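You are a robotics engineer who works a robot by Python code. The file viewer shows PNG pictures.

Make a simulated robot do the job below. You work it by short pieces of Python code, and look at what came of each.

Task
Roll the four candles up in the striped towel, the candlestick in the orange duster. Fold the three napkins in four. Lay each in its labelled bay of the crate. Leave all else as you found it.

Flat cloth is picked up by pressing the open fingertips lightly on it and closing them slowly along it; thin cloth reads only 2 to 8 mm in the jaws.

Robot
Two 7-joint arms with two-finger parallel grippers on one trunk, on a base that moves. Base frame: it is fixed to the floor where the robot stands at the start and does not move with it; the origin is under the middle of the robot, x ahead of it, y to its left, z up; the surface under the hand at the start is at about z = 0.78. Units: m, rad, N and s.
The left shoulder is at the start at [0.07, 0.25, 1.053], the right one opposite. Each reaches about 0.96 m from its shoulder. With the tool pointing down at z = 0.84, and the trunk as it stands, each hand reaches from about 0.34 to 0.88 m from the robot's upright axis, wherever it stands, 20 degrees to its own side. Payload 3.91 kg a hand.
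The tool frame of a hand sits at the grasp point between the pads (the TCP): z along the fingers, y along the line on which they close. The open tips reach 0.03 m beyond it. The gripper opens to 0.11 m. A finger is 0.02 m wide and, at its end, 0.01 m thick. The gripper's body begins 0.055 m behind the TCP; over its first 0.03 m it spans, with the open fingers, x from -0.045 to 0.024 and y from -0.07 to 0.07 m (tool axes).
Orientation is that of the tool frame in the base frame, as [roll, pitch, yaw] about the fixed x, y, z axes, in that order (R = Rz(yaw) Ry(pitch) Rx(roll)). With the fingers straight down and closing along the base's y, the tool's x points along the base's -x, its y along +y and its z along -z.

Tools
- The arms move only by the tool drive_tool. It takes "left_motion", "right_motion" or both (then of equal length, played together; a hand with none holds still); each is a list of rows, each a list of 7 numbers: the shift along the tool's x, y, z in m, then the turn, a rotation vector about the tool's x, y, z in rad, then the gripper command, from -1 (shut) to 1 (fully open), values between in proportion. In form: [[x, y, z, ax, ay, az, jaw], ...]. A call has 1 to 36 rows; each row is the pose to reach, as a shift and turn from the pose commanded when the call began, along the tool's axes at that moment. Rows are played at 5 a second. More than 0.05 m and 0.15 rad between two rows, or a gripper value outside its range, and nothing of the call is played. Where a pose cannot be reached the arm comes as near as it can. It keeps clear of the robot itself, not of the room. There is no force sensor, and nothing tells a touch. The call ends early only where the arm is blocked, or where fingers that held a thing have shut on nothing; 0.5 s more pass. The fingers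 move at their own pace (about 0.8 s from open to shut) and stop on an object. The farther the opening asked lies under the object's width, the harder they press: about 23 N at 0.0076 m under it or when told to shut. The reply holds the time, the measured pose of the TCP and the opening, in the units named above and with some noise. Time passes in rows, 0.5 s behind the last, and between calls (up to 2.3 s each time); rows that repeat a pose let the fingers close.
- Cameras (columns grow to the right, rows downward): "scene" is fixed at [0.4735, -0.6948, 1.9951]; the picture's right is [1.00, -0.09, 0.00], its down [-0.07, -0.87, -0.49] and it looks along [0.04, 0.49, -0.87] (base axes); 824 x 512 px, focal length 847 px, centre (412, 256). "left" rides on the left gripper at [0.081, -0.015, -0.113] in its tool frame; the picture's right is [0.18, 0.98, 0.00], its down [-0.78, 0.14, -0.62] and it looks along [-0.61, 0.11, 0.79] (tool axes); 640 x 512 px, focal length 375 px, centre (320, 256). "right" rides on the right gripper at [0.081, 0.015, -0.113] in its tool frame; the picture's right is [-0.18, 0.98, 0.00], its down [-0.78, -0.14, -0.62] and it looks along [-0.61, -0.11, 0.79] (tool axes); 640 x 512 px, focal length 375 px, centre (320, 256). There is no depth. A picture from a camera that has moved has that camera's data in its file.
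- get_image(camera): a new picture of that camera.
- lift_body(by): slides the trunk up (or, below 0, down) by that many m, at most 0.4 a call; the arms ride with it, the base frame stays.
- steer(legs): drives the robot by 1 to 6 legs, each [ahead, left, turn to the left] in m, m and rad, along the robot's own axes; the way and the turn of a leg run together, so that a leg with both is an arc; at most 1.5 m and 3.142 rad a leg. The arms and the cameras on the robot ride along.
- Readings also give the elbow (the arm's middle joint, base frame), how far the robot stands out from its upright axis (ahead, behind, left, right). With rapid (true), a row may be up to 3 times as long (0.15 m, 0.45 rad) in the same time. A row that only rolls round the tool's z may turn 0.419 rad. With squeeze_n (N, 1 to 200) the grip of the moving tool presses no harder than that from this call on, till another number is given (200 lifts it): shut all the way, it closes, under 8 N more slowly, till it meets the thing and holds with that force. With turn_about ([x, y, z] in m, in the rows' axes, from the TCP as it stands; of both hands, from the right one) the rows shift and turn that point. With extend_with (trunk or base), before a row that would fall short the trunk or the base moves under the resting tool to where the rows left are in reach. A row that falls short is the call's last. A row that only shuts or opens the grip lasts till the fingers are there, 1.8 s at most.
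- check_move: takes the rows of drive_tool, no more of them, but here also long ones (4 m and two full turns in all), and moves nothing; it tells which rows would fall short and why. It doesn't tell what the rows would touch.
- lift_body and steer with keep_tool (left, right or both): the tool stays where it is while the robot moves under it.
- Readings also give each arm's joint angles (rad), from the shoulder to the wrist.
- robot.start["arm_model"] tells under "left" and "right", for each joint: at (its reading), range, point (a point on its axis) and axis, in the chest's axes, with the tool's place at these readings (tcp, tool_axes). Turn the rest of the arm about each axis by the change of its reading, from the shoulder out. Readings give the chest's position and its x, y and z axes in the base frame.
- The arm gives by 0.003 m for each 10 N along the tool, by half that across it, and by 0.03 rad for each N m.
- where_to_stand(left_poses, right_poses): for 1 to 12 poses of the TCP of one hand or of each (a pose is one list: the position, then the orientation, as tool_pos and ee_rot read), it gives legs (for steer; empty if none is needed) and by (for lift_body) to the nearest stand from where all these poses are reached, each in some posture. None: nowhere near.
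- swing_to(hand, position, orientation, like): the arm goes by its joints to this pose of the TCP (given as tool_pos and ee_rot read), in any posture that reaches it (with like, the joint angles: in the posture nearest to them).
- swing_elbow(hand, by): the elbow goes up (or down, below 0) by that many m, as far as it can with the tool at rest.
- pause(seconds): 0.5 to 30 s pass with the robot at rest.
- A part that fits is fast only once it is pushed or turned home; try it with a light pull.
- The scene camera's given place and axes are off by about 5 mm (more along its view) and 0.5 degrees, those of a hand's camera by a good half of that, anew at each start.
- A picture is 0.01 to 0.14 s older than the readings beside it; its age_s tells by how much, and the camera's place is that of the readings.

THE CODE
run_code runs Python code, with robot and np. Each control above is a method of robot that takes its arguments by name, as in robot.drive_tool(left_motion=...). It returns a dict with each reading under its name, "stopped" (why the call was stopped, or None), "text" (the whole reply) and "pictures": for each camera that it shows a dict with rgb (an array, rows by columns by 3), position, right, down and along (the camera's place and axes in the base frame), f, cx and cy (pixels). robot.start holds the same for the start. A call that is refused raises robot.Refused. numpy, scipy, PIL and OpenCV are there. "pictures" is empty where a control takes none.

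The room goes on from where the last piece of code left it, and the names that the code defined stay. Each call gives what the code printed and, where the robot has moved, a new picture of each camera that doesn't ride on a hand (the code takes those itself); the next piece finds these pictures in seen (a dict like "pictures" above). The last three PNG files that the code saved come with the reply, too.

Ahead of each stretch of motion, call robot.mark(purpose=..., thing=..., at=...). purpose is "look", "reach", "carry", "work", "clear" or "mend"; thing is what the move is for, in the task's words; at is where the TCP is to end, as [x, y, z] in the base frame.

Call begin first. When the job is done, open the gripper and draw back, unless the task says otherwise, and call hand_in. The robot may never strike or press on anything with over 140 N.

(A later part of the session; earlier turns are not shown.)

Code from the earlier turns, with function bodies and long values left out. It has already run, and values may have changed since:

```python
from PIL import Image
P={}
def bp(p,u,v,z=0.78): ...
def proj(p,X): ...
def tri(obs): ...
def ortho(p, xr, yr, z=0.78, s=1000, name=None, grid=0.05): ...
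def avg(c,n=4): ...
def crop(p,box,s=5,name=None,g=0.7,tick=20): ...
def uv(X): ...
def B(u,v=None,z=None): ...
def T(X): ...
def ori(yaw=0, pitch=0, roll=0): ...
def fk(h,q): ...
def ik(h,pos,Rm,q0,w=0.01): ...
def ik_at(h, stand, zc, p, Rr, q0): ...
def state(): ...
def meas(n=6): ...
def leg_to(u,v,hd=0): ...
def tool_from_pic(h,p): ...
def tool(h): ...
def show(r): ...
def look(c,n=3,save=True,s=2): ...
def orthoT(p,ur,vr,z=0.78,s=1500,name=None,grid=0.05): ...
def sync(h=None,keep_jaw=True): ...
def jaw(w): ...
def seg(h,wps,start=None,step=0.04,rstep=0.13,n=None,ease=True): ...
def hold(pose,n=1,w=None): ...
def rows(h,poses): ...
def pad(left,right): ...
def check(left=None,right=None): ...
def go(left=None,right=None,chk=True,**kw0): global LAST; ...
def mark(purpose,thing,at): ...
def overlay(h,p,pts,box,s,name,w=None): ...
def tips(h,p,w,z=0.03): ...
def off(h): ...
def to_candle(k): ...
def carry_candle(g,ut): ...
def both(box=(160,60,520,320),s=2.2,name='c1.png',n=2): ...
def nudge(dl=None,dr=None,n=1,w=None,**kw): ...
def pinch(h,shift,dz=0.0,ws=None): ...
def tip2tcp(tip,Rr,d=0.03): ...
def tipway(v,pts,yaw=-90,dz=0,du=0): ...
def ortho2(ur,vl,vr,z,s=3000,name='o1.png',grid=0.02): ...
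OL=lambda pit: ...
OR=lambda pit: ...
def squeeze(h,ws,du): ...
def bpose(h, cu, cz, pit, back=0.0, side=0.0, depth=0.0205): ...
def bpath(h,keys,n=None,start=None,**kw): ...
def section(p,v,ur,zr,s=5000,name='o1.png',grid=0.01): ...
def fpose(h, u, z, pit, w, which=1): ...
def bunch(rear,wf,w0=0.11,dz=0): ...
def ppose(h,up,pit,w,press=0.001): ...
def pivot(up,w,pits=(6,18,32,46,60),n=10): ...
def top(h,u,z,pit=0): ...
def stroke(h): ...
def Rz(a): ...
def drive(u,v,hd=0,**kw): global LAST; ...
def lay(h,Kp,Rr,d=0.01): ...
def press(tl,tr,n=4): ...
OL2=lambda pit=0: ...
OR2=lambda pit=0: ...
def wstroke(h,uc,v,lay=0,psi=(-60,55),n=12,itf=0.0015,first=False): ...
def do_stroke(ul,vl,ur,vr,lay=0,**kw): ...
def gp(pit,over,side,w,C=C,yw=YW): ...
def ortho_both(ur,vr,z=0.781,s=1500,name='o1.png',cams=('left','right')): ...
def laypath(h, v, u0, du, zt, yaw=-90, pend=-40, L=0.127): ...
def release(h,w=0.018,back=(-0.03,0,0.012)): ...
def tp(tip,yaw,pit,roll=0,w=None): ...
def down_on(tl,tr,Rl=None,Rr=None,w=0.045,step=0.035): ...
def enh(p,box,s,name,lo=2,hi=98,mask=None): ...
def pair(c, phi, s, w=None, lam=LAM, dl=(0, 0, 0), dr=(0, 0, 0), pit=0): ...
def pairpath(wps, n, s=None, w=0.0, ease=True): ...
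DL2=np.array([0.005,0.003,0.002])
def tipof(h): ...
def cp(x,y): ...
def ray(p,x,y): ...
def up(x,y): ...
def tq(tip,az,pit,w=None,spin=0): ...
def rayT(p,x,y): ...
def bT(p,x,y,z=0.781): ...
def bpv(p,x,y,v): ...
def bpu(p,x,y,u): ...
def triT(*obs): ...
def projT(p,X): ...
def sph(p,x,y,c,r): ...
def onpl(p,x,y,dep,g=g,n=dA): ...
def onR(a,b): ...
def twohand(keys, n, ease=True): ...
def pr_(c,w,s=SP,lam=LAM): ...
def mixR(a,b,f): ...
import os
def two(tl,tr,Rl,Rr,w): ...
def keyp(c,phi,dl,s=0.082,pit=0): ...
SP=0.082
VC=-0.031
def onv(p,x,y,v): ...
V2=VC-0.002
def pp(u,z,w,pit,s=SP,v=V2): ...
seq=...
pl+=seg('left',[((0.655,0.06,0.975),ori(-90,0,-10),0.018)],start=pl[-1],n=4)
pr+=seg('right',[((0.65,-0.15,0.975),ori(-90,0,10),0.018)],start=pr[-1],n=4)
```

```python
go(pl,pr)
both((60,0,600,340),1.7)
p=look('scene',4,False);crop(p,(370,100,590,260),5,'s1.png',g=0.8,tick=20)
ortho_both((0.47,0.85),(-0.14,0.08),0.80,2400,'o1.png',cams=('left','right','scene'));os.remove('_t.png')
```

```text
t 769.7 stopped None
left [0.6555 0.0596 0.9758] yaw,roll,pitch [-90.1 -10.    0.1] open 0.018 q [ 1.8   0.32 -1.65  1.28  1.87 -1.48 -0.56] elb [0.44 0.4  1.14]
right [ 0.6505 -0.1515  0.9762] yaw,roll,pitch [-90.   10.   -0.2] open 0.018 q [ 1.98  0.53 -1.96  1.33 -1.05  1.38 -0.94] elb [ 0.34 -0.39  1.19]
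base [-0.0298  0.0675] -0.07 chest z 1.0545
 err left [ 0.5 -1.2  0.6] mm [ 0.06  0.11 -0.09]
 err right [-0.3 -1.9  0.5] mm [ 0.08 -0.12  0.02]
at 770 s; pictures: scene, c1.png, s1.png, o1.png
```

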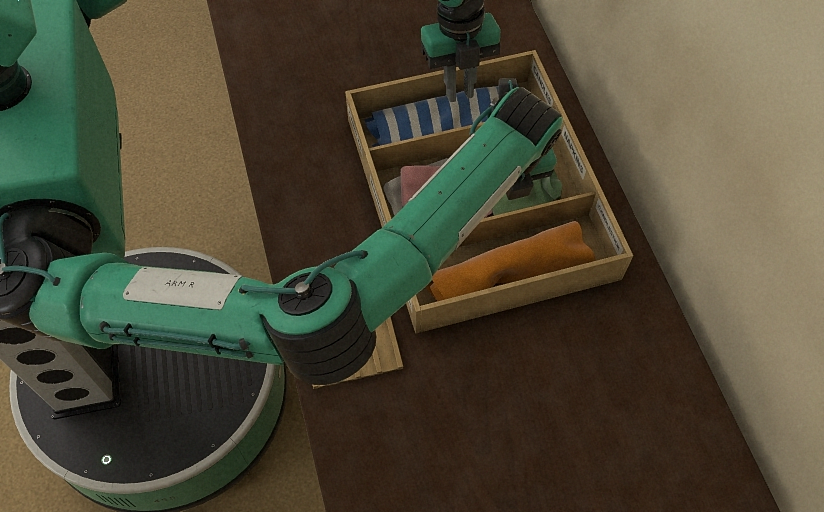

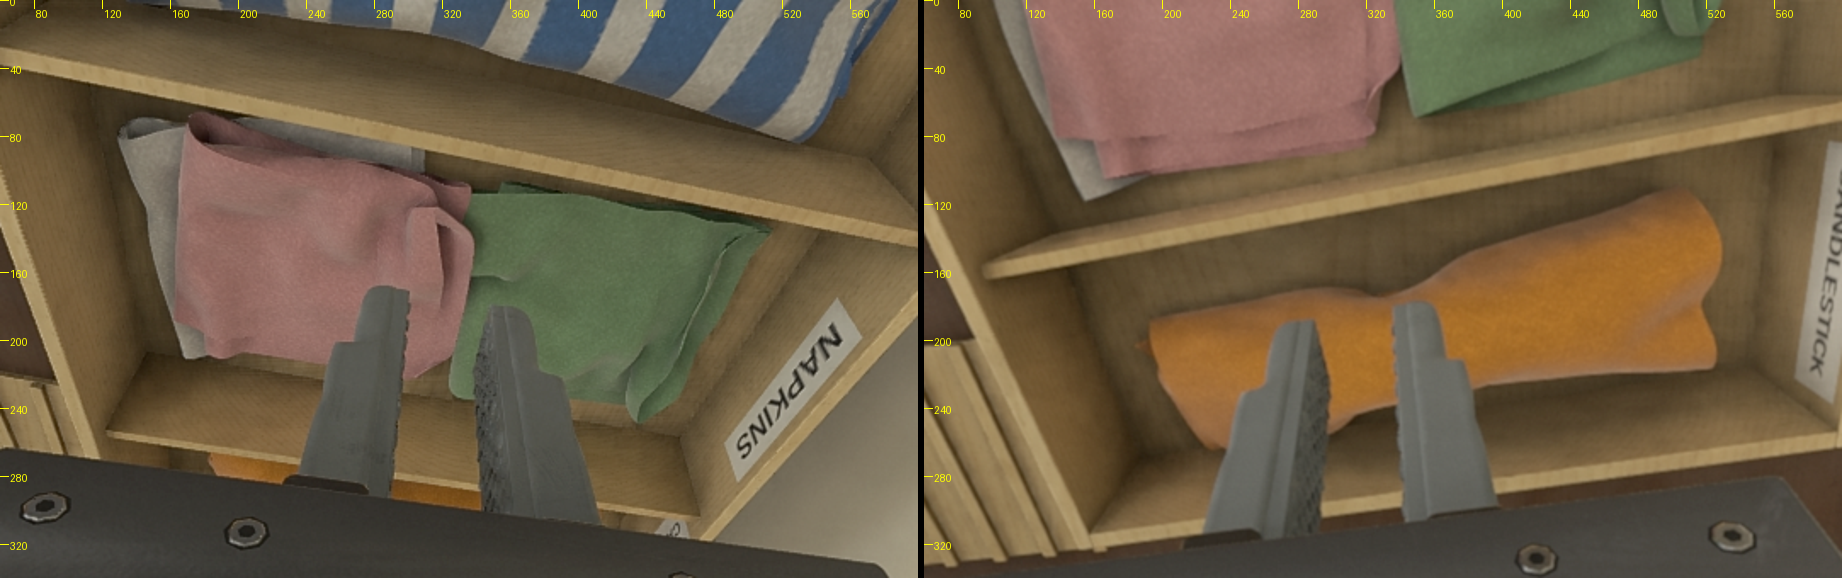

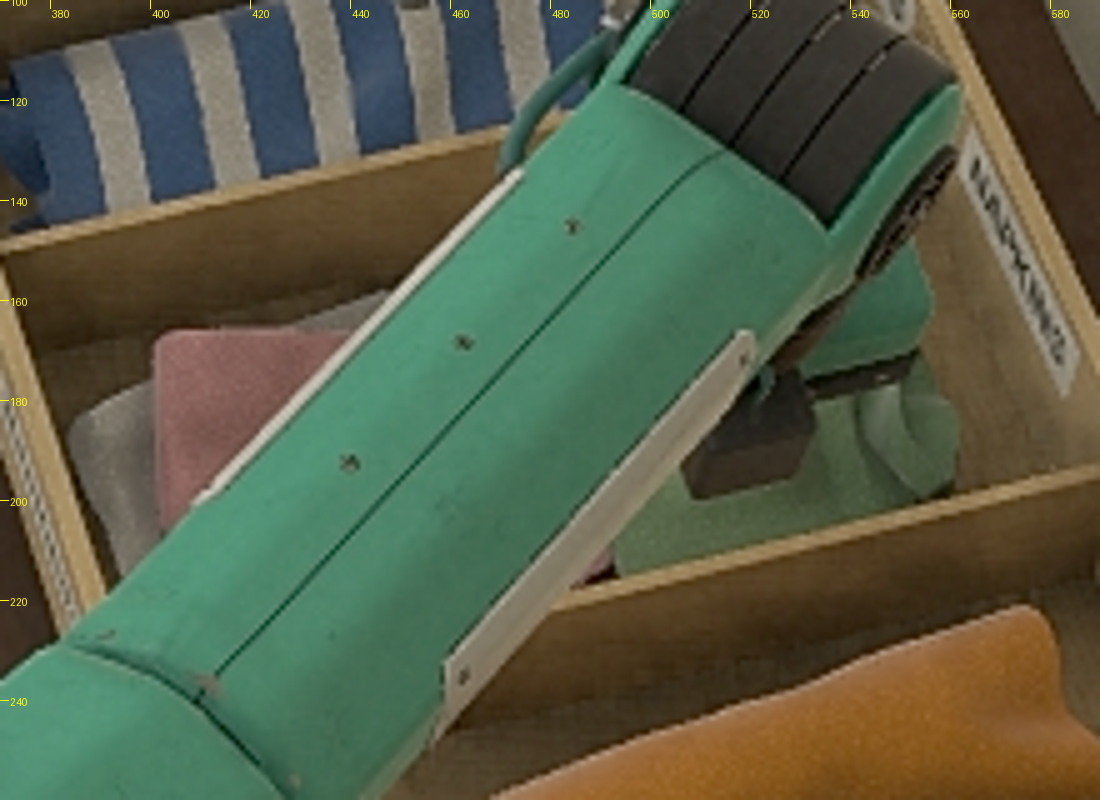

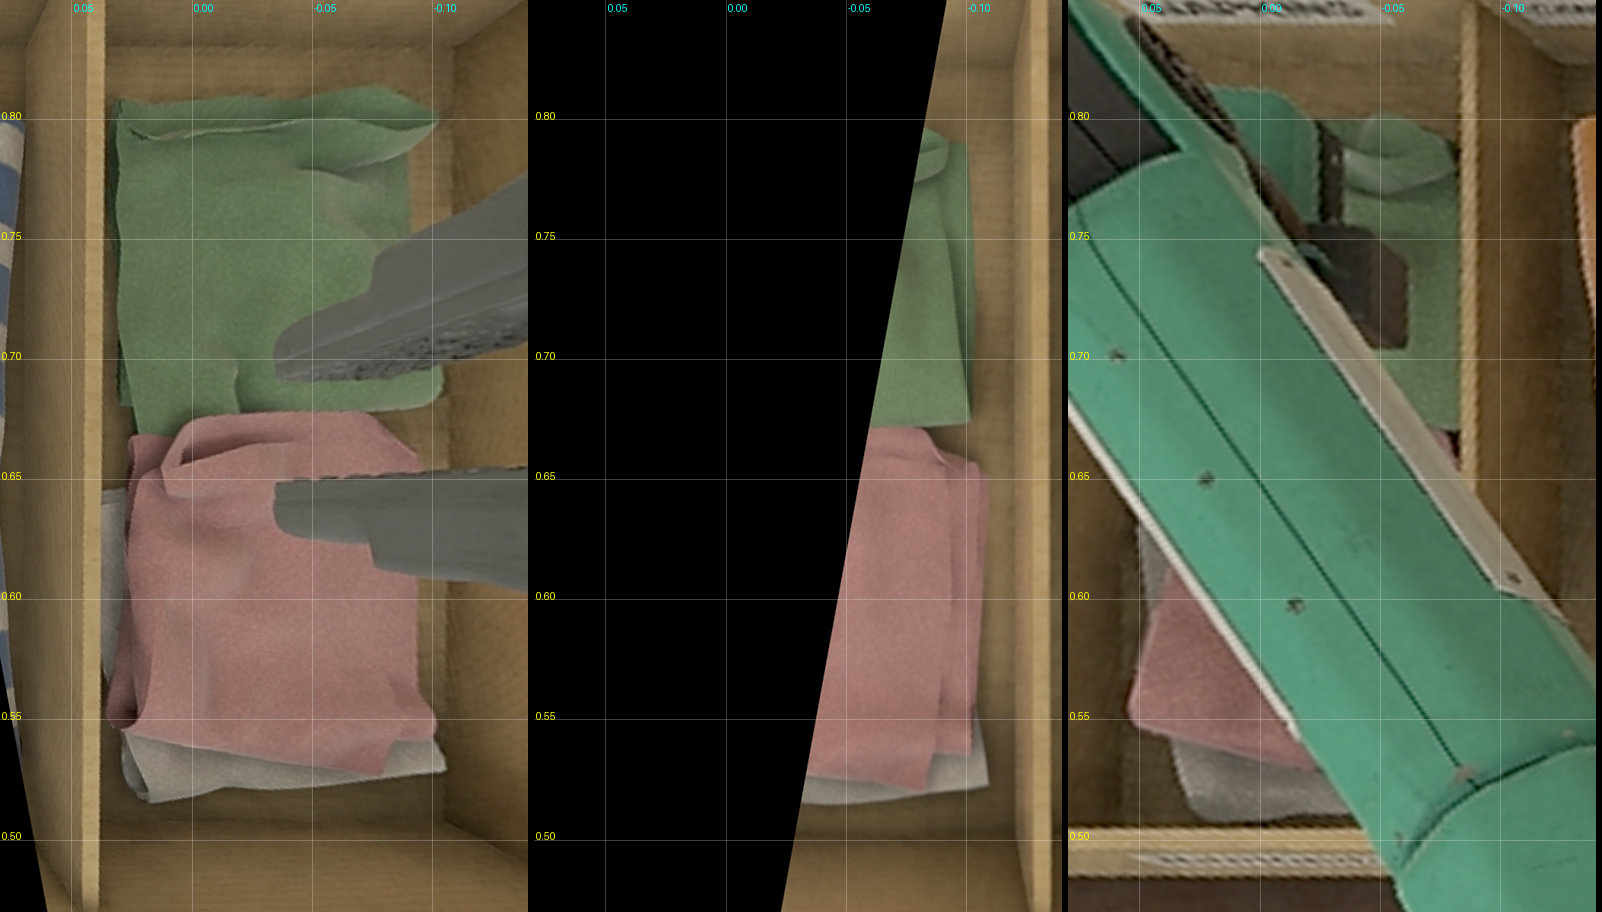

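```python
crop(look('left',6,False),(110,50,540,270),4,'c1.png',g=0.75,tick=20)
crop(look('right',6,False),(80,0,560,130),3.5,'c2.png',g=0.75,tick=20)
print('green right top corner',triT((P['left'],436,248),(P['right'],505,20)))
```

```text
green right top corner (array([ 0.7856, -0.0894,  0.8112]), [0.007390742881924443, 0.007390742881924479])
at 770 s; pictures: c1.png, c2.png
```

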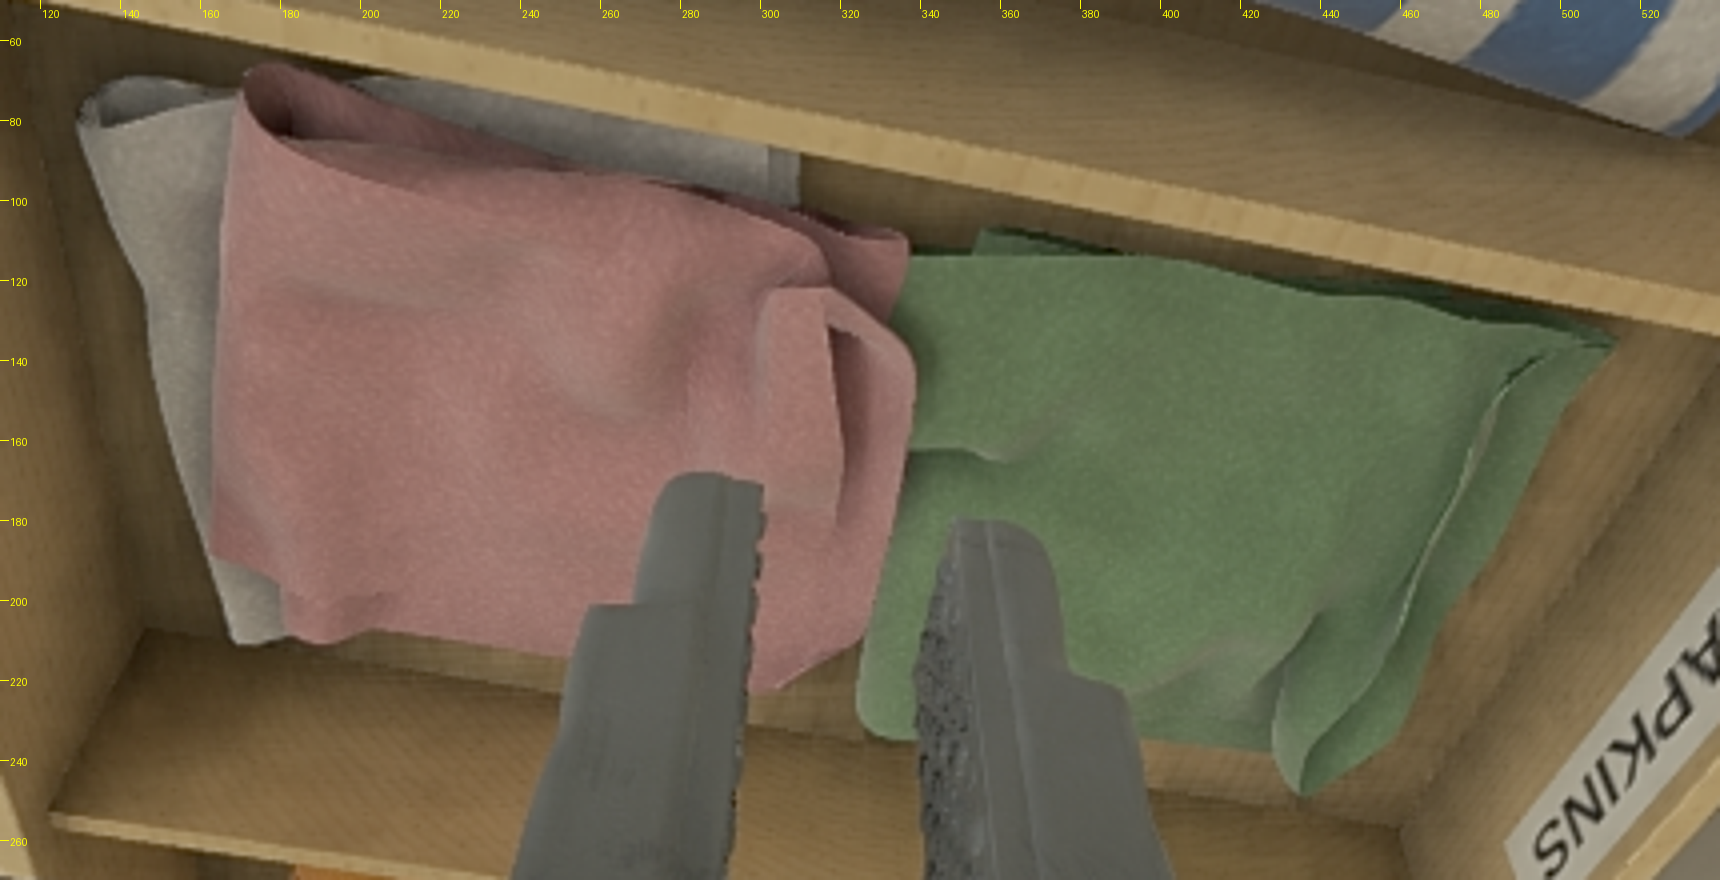

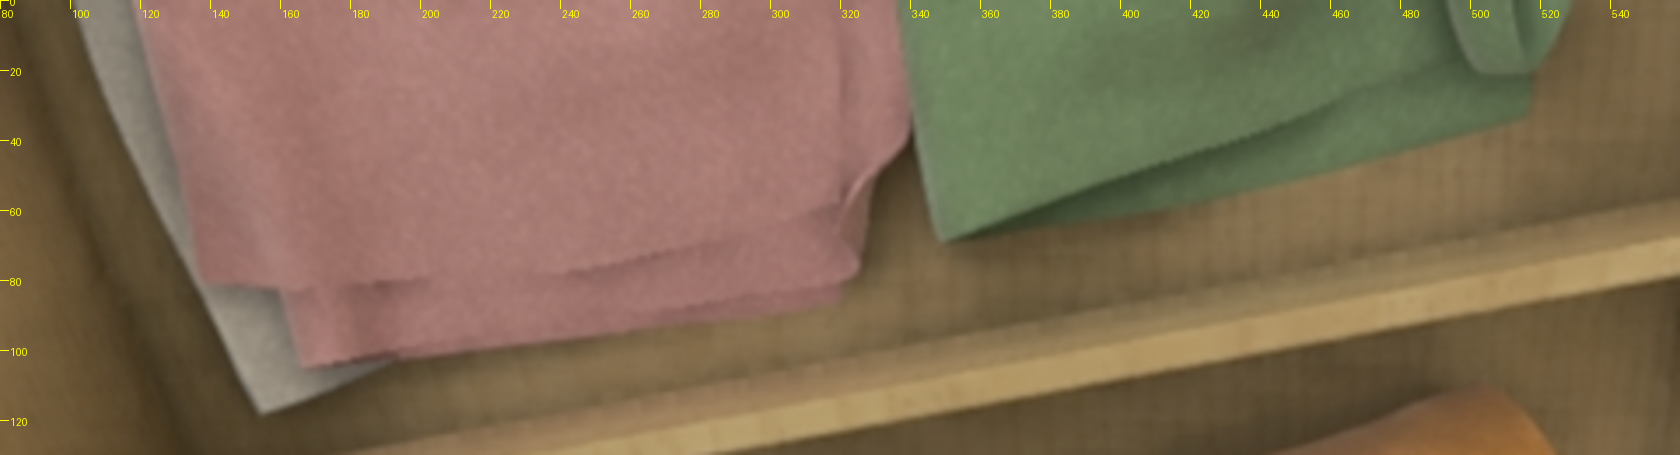

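```python
Rs=ori(0,-6,0)
pr=seg('right',[(tip2tcp((0.70,-0.085,0.935),ori(-45,-4,4)),ori(-45,-4,4),0.05),(tip2tcp((0.752,-0.037,0.88),Rs),Rs,0.07),(tip2tcp((0.764,-0.035,0.845),Rs),Rs,0.07)],n=15)
pl=seg('left',[((0.57,0.19,1.02),ori(-70,0,-6),0.06),((0.42,0.33,1.02),ori(-35,0,0),0.11)],n=15)
print(check(pl,pr))
st=[[tip2tcp((u,-0.035,z),Rs),Rs,0.07] for u,z in [(0.769,0.828),(0.774,0.815),(0.780,0.806),(0.786,0.799),(0.791,0.7955),(0.795,0.795),(0.797,0.80),(0.795,0.82),(0.788,0.85)]]
print(check(pl+hold(pl[-1],len(st)),pr+st))
print(min(np.linalg.norm(a[0]-b[0]) for a,b in zip(pl,pr)))
```

```text
every row is in reach
every row is in reach
0.21566610781352857
at 770 s; pictures: scene
```

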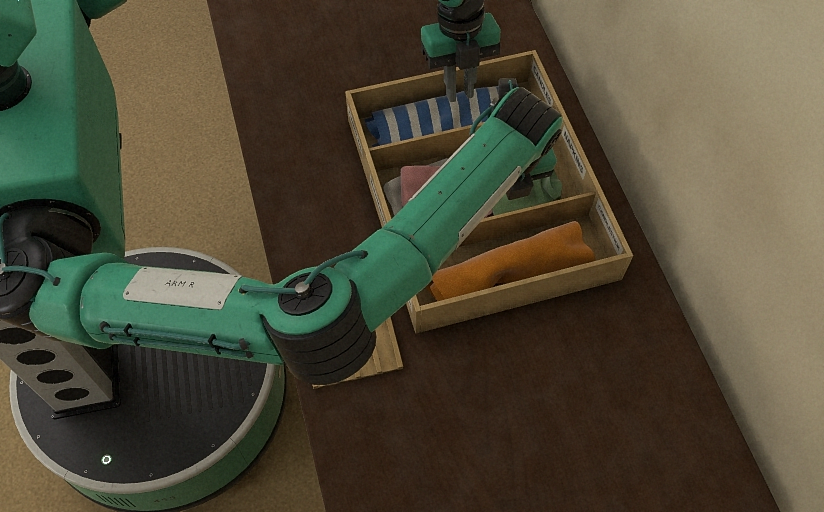

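```python
mark('reach','green napkin',[0.762,-0.035,0.875])
go(pl,pr)
crop(look('right',4,False),(100,0,540,320),3,'c1.png',g=0.75,tick=20)
orthoT(P['right'],(0.62,0.86),(-0.14,0.08),0.80,3000,'o1.png')
print(tipof('right'))
```

```text
t 773.7 stopped None
left [0.42   0.3304 1.019 ] yaw,roll,pitch [-35.3  -0.1   0. ] open 0.1099 q [ 2.1   1.12 -1.71  2.18  1.95 -1.71  0.52] elb [0.24 0.65 1.15]
right [ 0.762  -0.0363  0.8755] yaw,roll,pitch [-0.1  0.  -6. ] open 0.069 q [ 1.7   0.08 -1.88  0.77 -1.32  1.37 -2.54] elb [ 0.42 -0.23  1.1 ]
base [-0.0298  0.0675] -0.07 chest z 1.0548
 err left [-0.   0.1 -1.2] mm [-0.06 -0.   -0.28]
 err right [ 1.  -1.5  0. ] mm [ 0.08 -0.05 -0.05]
[ 0.765  -0.0364  0.845 ]
at 774 s; pictures: scene, c1.png, o1.png
```

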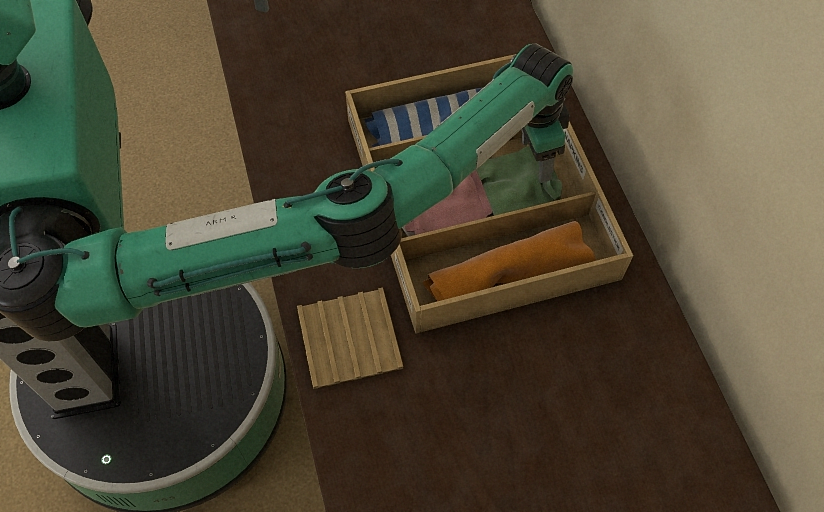

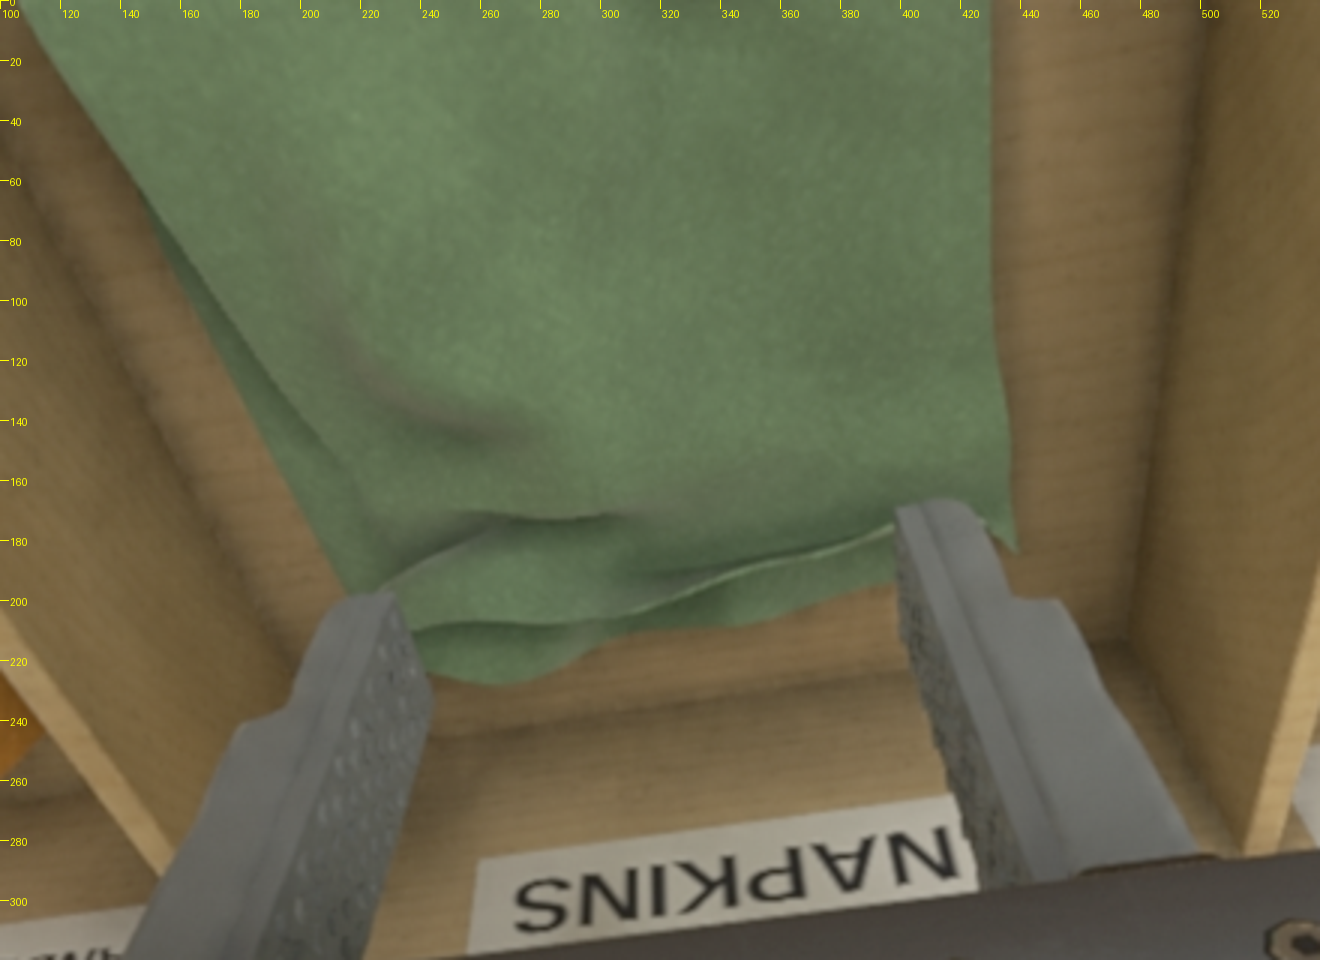

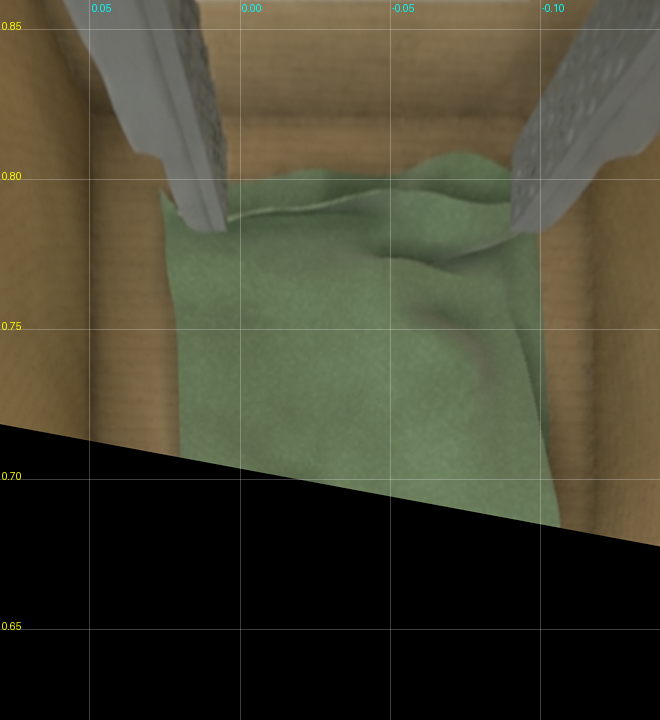

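```python
mark('work','green napkin',[0.795,-0.035,0.826])
st=[[tip2tcp((u,-0.034,z),Rs),Rs,0.07] for u,z in [(0.763,0.83),(0.764,0.815),(0.769,0.807),(0.776,0.8025),(0.783,0.799),(0.790,0.7965),(0.796,0.7955),(0.799,0.797),(0.799,0.808),(0.793,0.83),(0.78,0.86),(0.768,0.875)]]
go(None,st)
crop(look('right',4,False),(100,0,540,320),3,'c1.png',g=0.75,tick=20)
orthoT(P['right'],(0.62,0.86),(-0.14,0.08),0.80,3000,'o1.png')
```

```text
t 776.8 stopped None
left [0.4203 0.3307 1.0188] yaw,roll,pitch [-35.3  -0.2   0.1] open 0.1099 q [ 2.1   1.12 -1.71  2.18  1.95 -1.71  0.52] elb [0.24 0.65 1.15]
right [ 0.7652 -0.035   0.906 ] yaw,roll,pitch [-0.1 -0.1 -6.1] open 0.069 q [ 1.73  0.07 -1.85  0.73 -1.32  1.42 -2.56] elb [ 0.42 -0.22  1.11]
base [-0.0298  0.0675] -0.07 chest z 1.0548
 err left [ 0.3  0.4 -1.4] mm [-0.08  0.02 -0.29]
 err right [ 0.3 -1.3  0.6] mm [ 0.05 -0.06 -0.07]
at 777 s; pictures: scene, c1.png, o1.png
```

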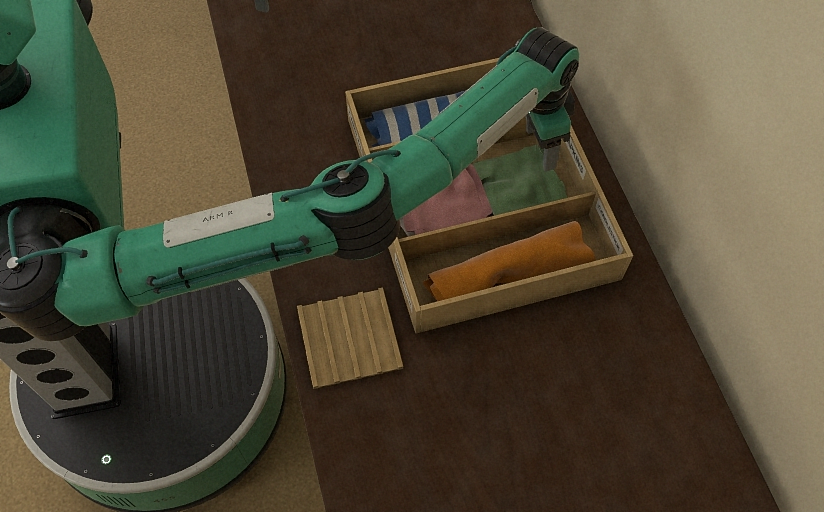

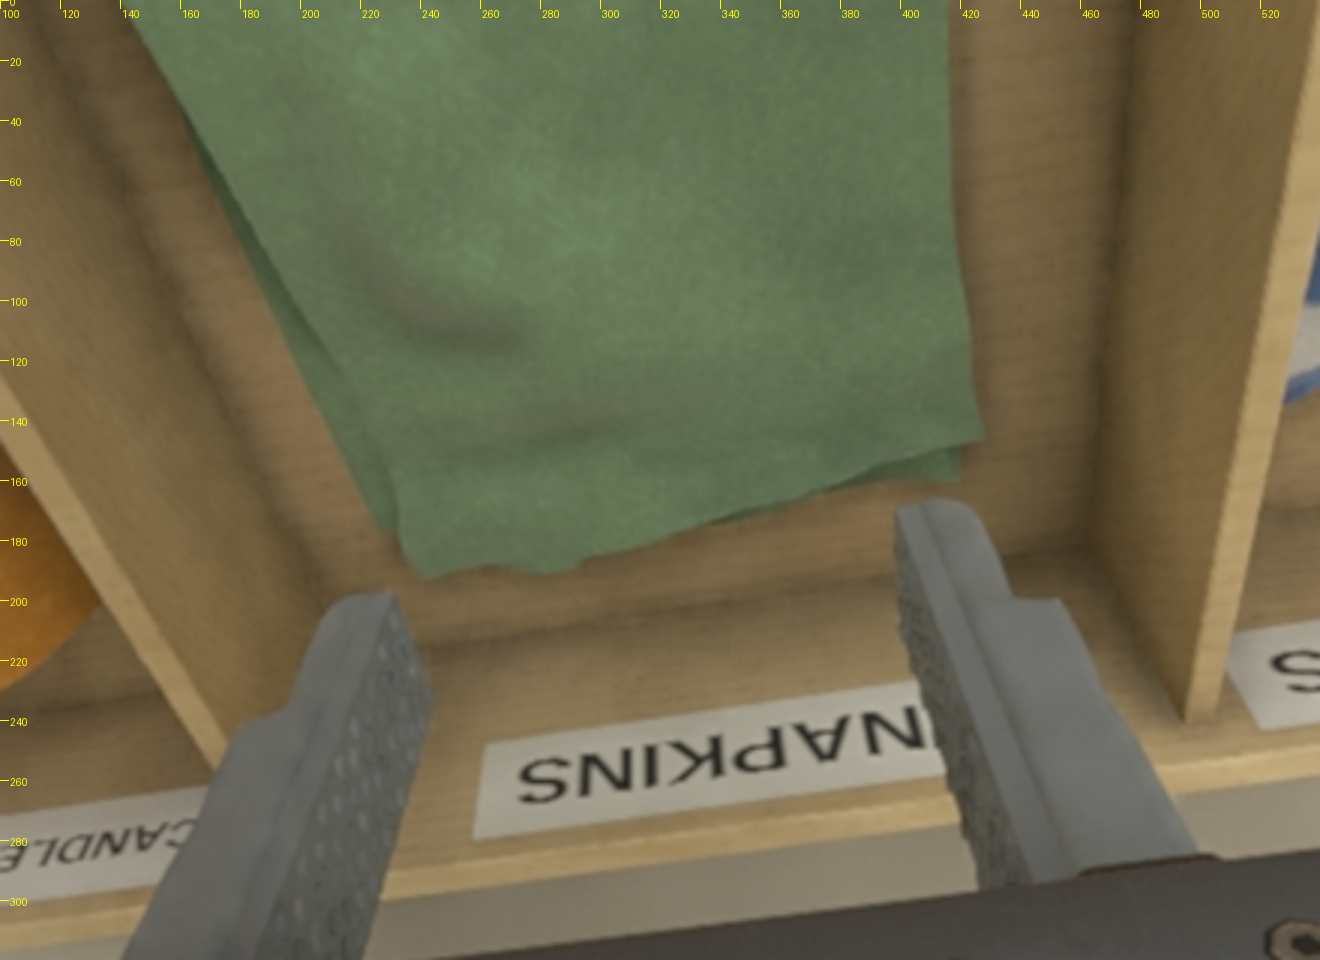

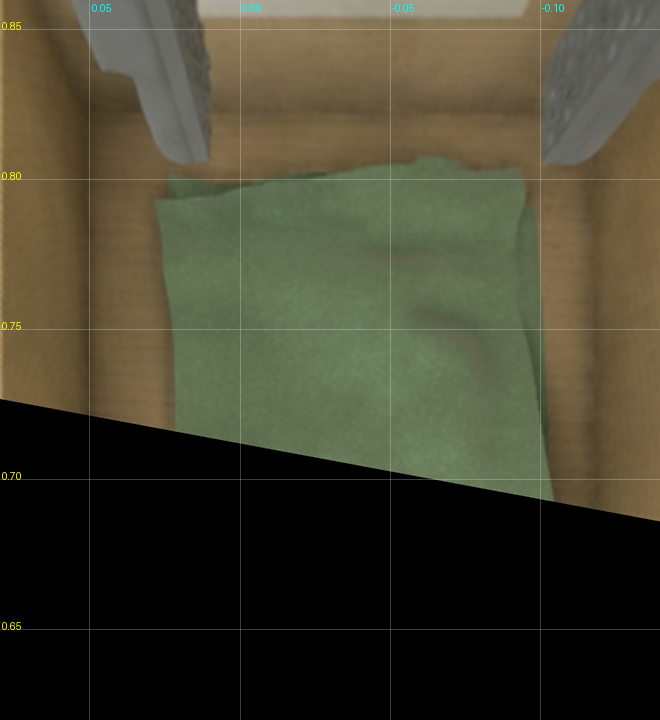

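```python
mark('clear','green napkin',[0.40,-0.14,1.05])
pr=seg('right',[((0.70,-0.045,0.975),ori(0,-4,0),0.09),((0.40,-0.14,1.05),ori(0,0,0),0.11)],n=13)
go(None,pr)
p=look('scene',8,False);crop(p,(280,30,660,400),3.6,'s1.png',g=0.8,tick=20)
both((0,0,640,400),1.45)
```

```text
t 779.9 stopped None
left [0.4199 0.3291 1.02  ] yaw,roll,pitch [-35.3  -0.1   0. ] open 0.1099 q [ 2.12  1.12 -1.74  2.18  1.96 -1.7   0.52] elb [0.24 0.65 1.15]
right [ 0.4    -0.1411  1.0506] yaw,roll,pitch [-0.   0.  -0.4] open 0.109 q [ 2.22  0.81 -1.78  2.1  -1.07  1.58 -1.96] elb [ 0.24 -0.48  1.23]
base [-0.0298  0.0675] -0.07 chest z 1.0549
 err left [ 0.2 -1.  -0.4] mm [-0.04 -0.02 -0.29]
 err right [ 0.  -1.1  0.3] mm [ 0.14 -0.36  0.05]
at 780 s; pictures: scene, s1.png, c1.png
```

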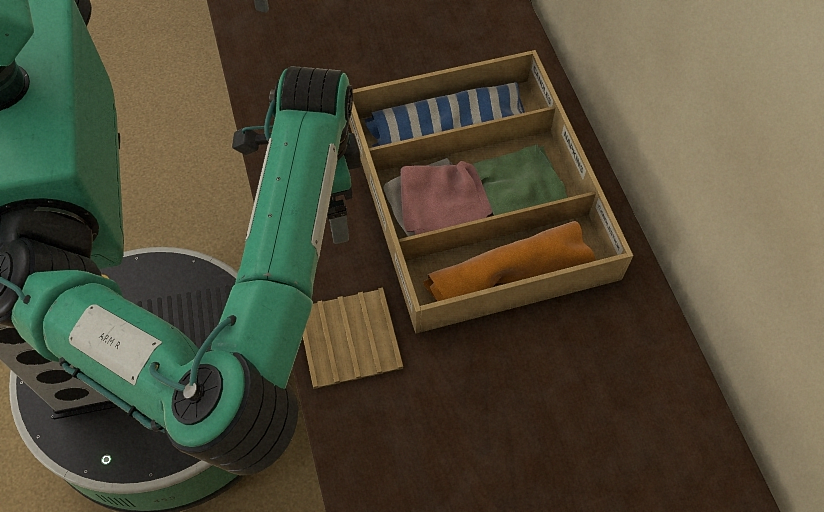

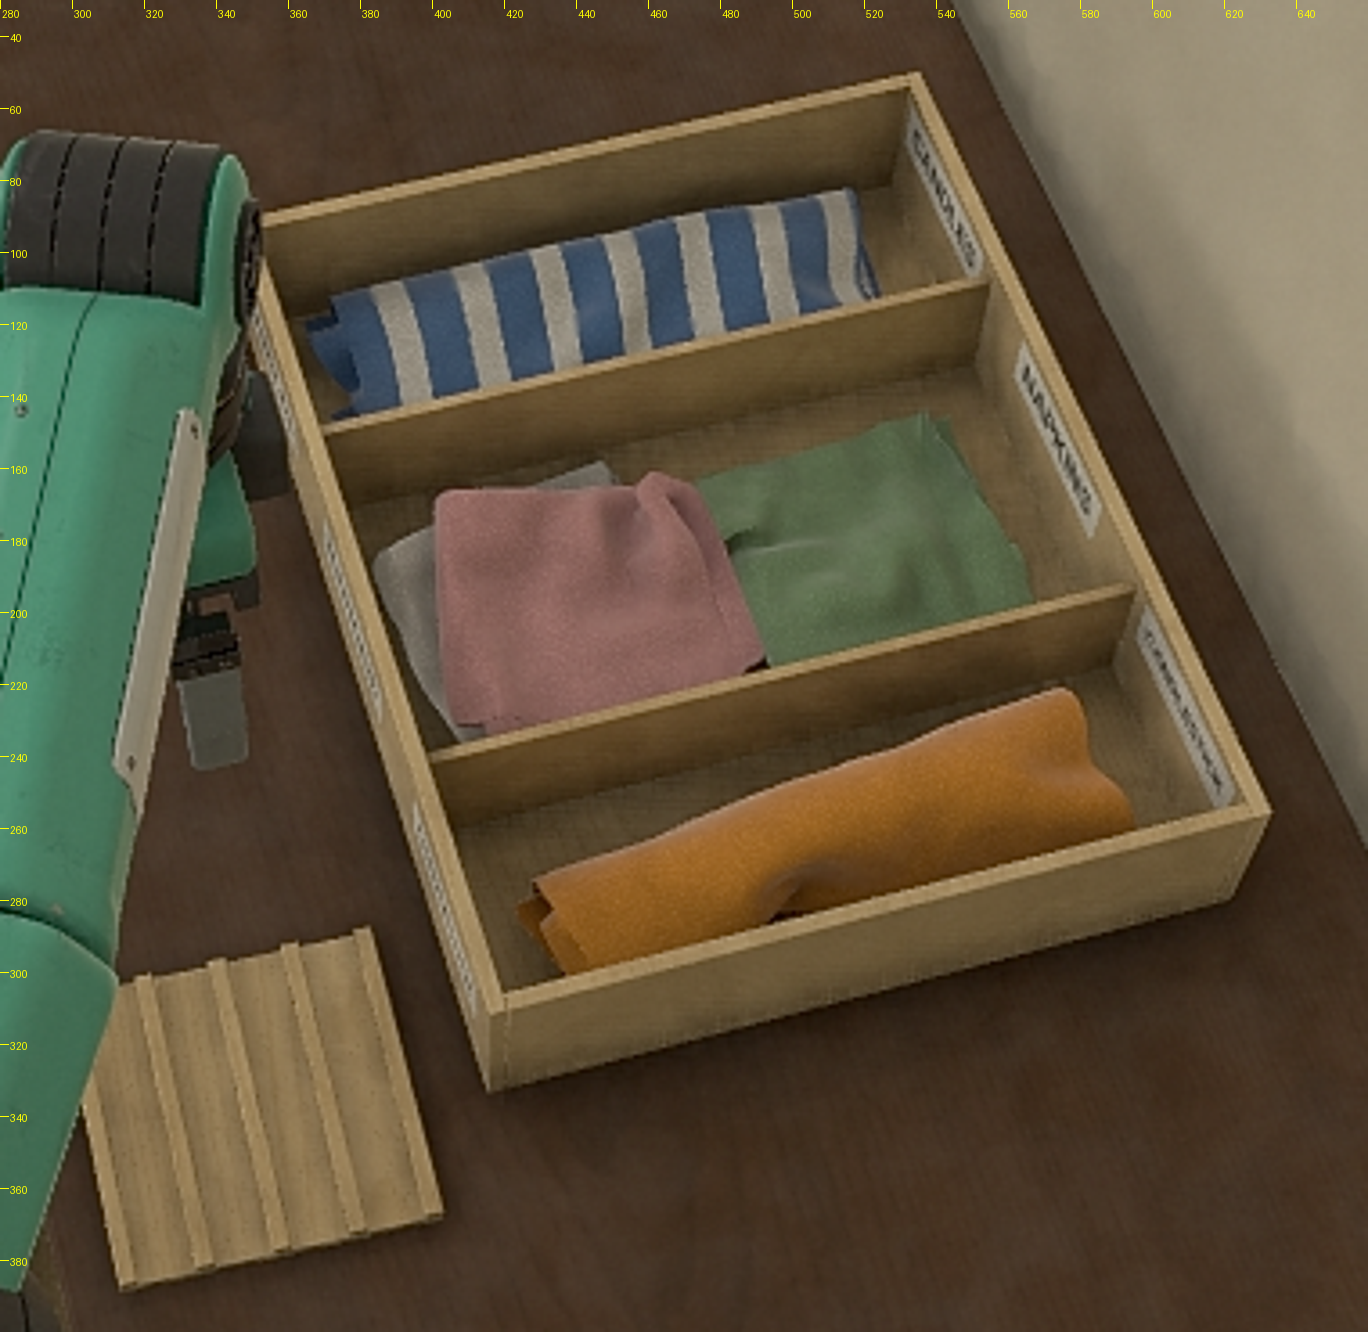

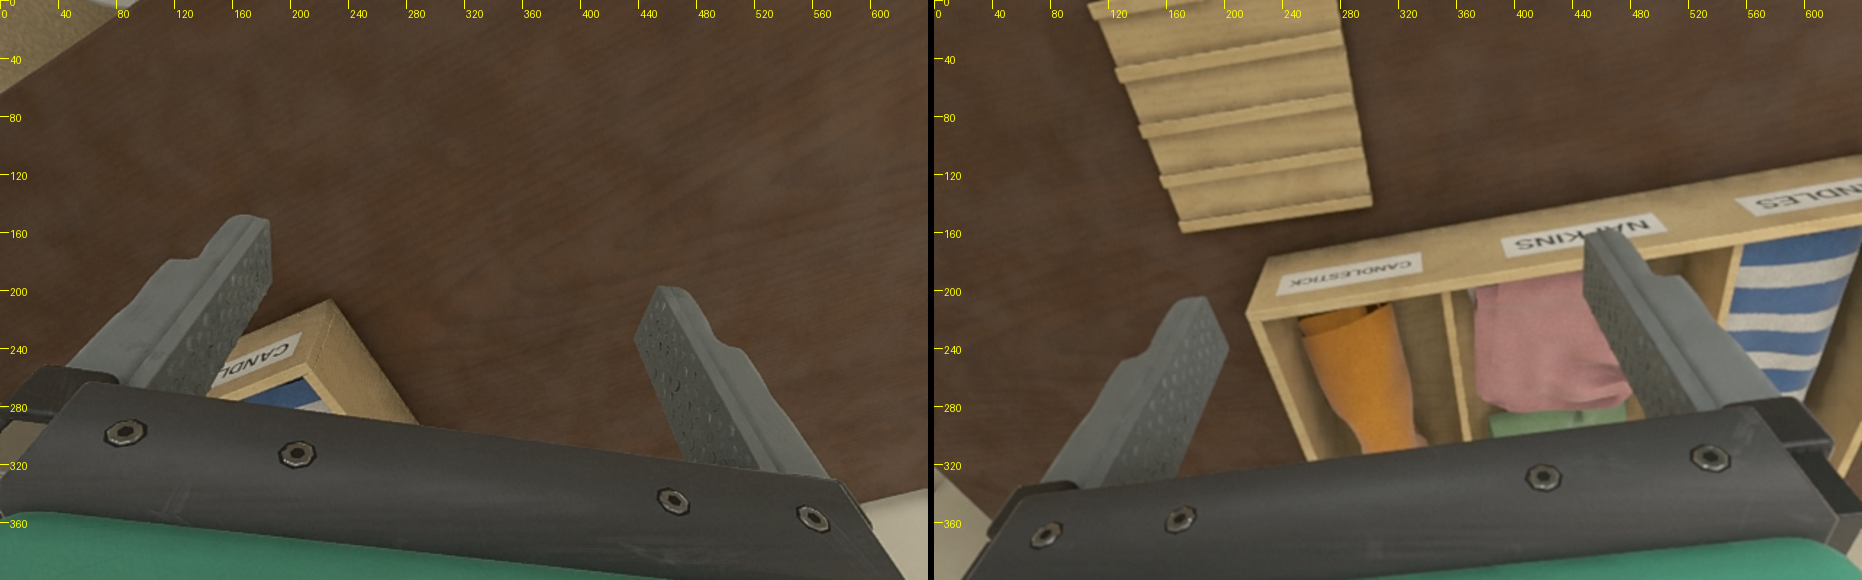

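```python
s0=robot.start['pictures']['scene']
a=crop(s0,(200,0,700,512),1.8,g=0.8,tick=40);b=crop(P['scene'],(200,0,700,512),1.8,g=0.8,tick=40)
I=Image.new('RGB',(a.width*2+6,a.height));I.paste(a,(0,0));I.paste(b,(a.width+6,0));I.save('c1.png')
orthoT(P['scene'],(0.46,0.87),(-0.28,0.21),0.805,2000,'o1.png')
```

```text
at 780 s; pictures: c1.png, o1.png
```

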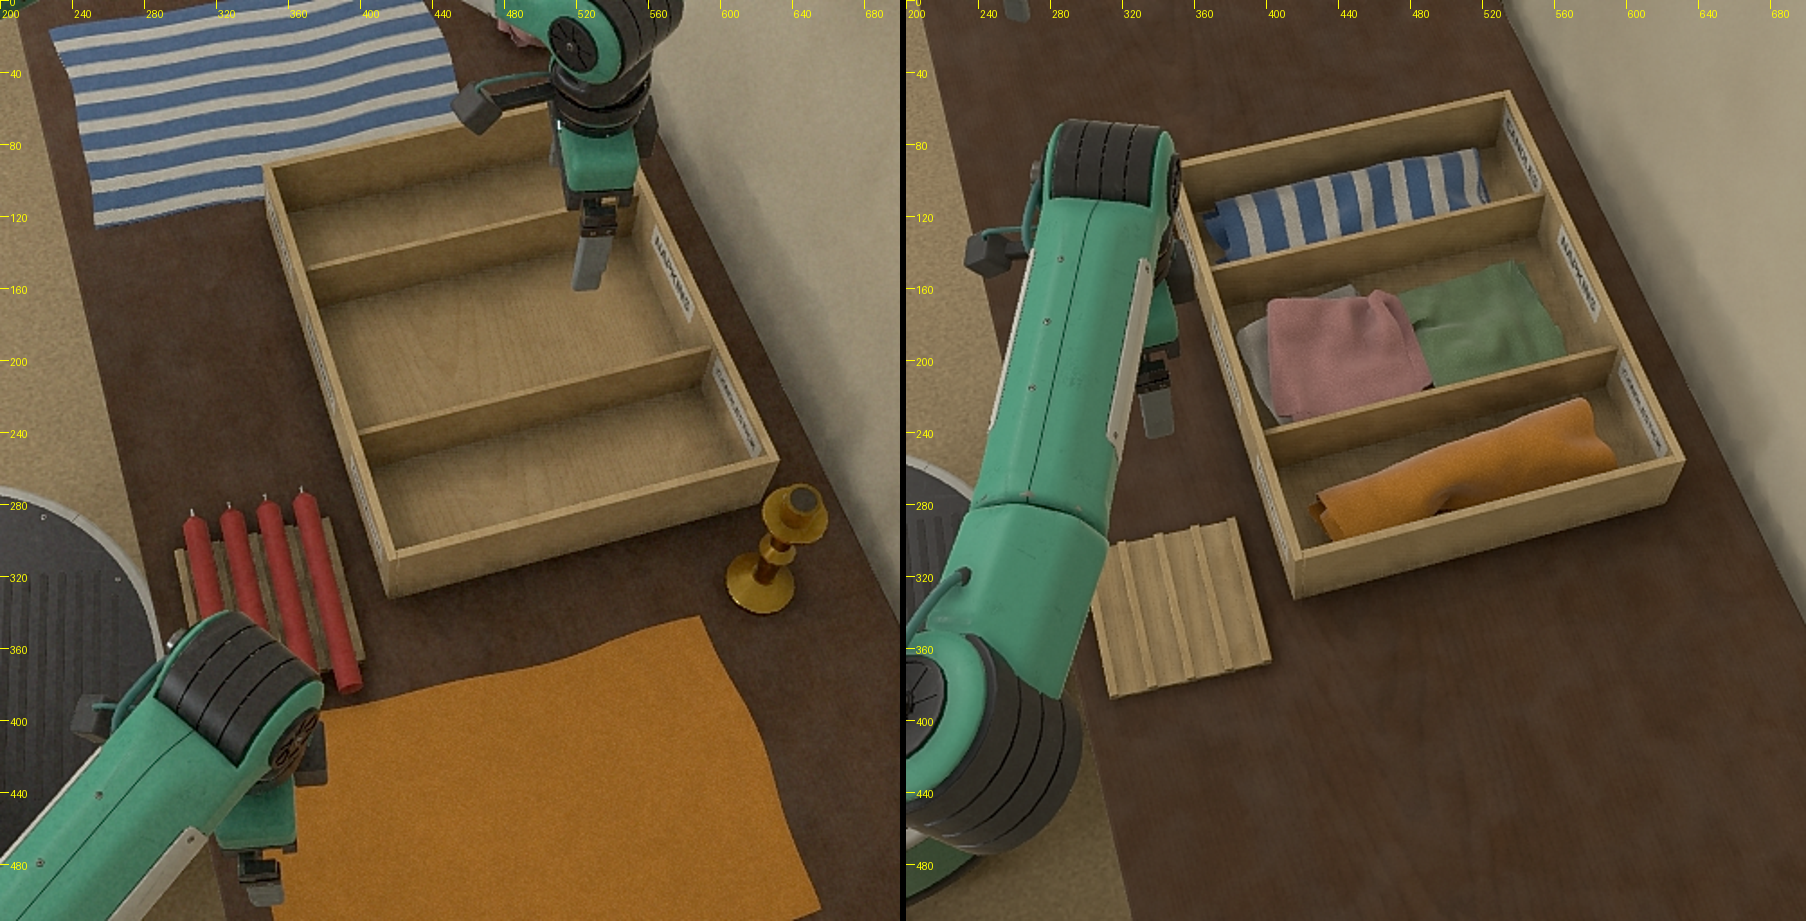

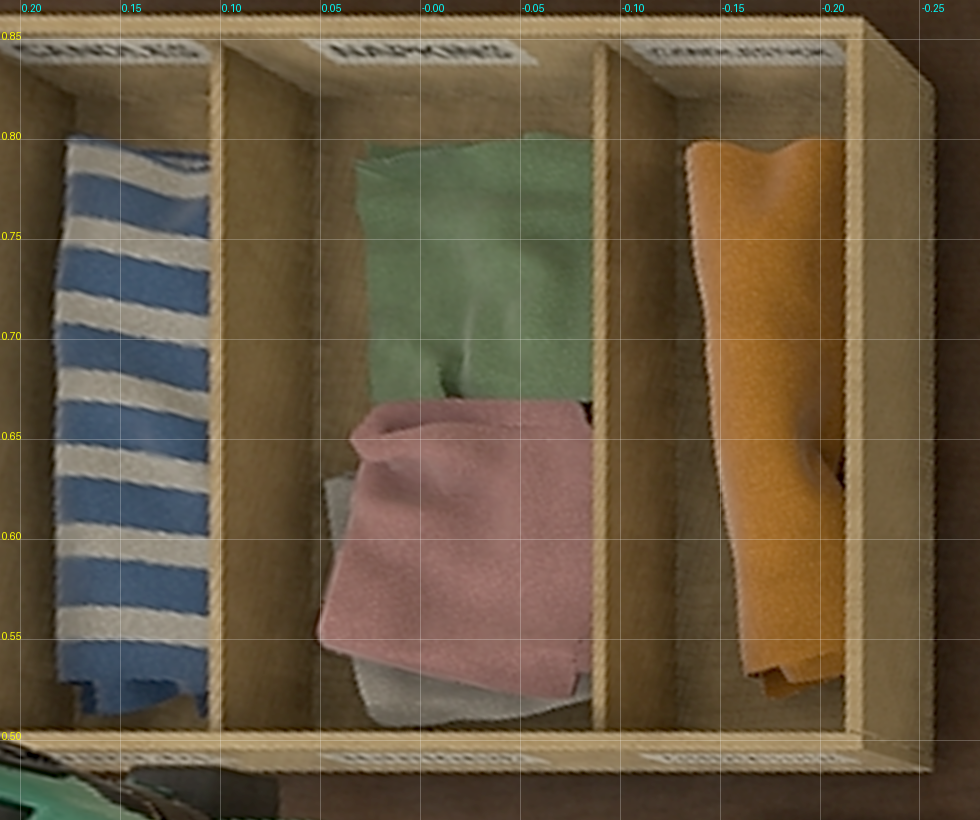

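Request:
hand_in()

```text
Handed in.
```

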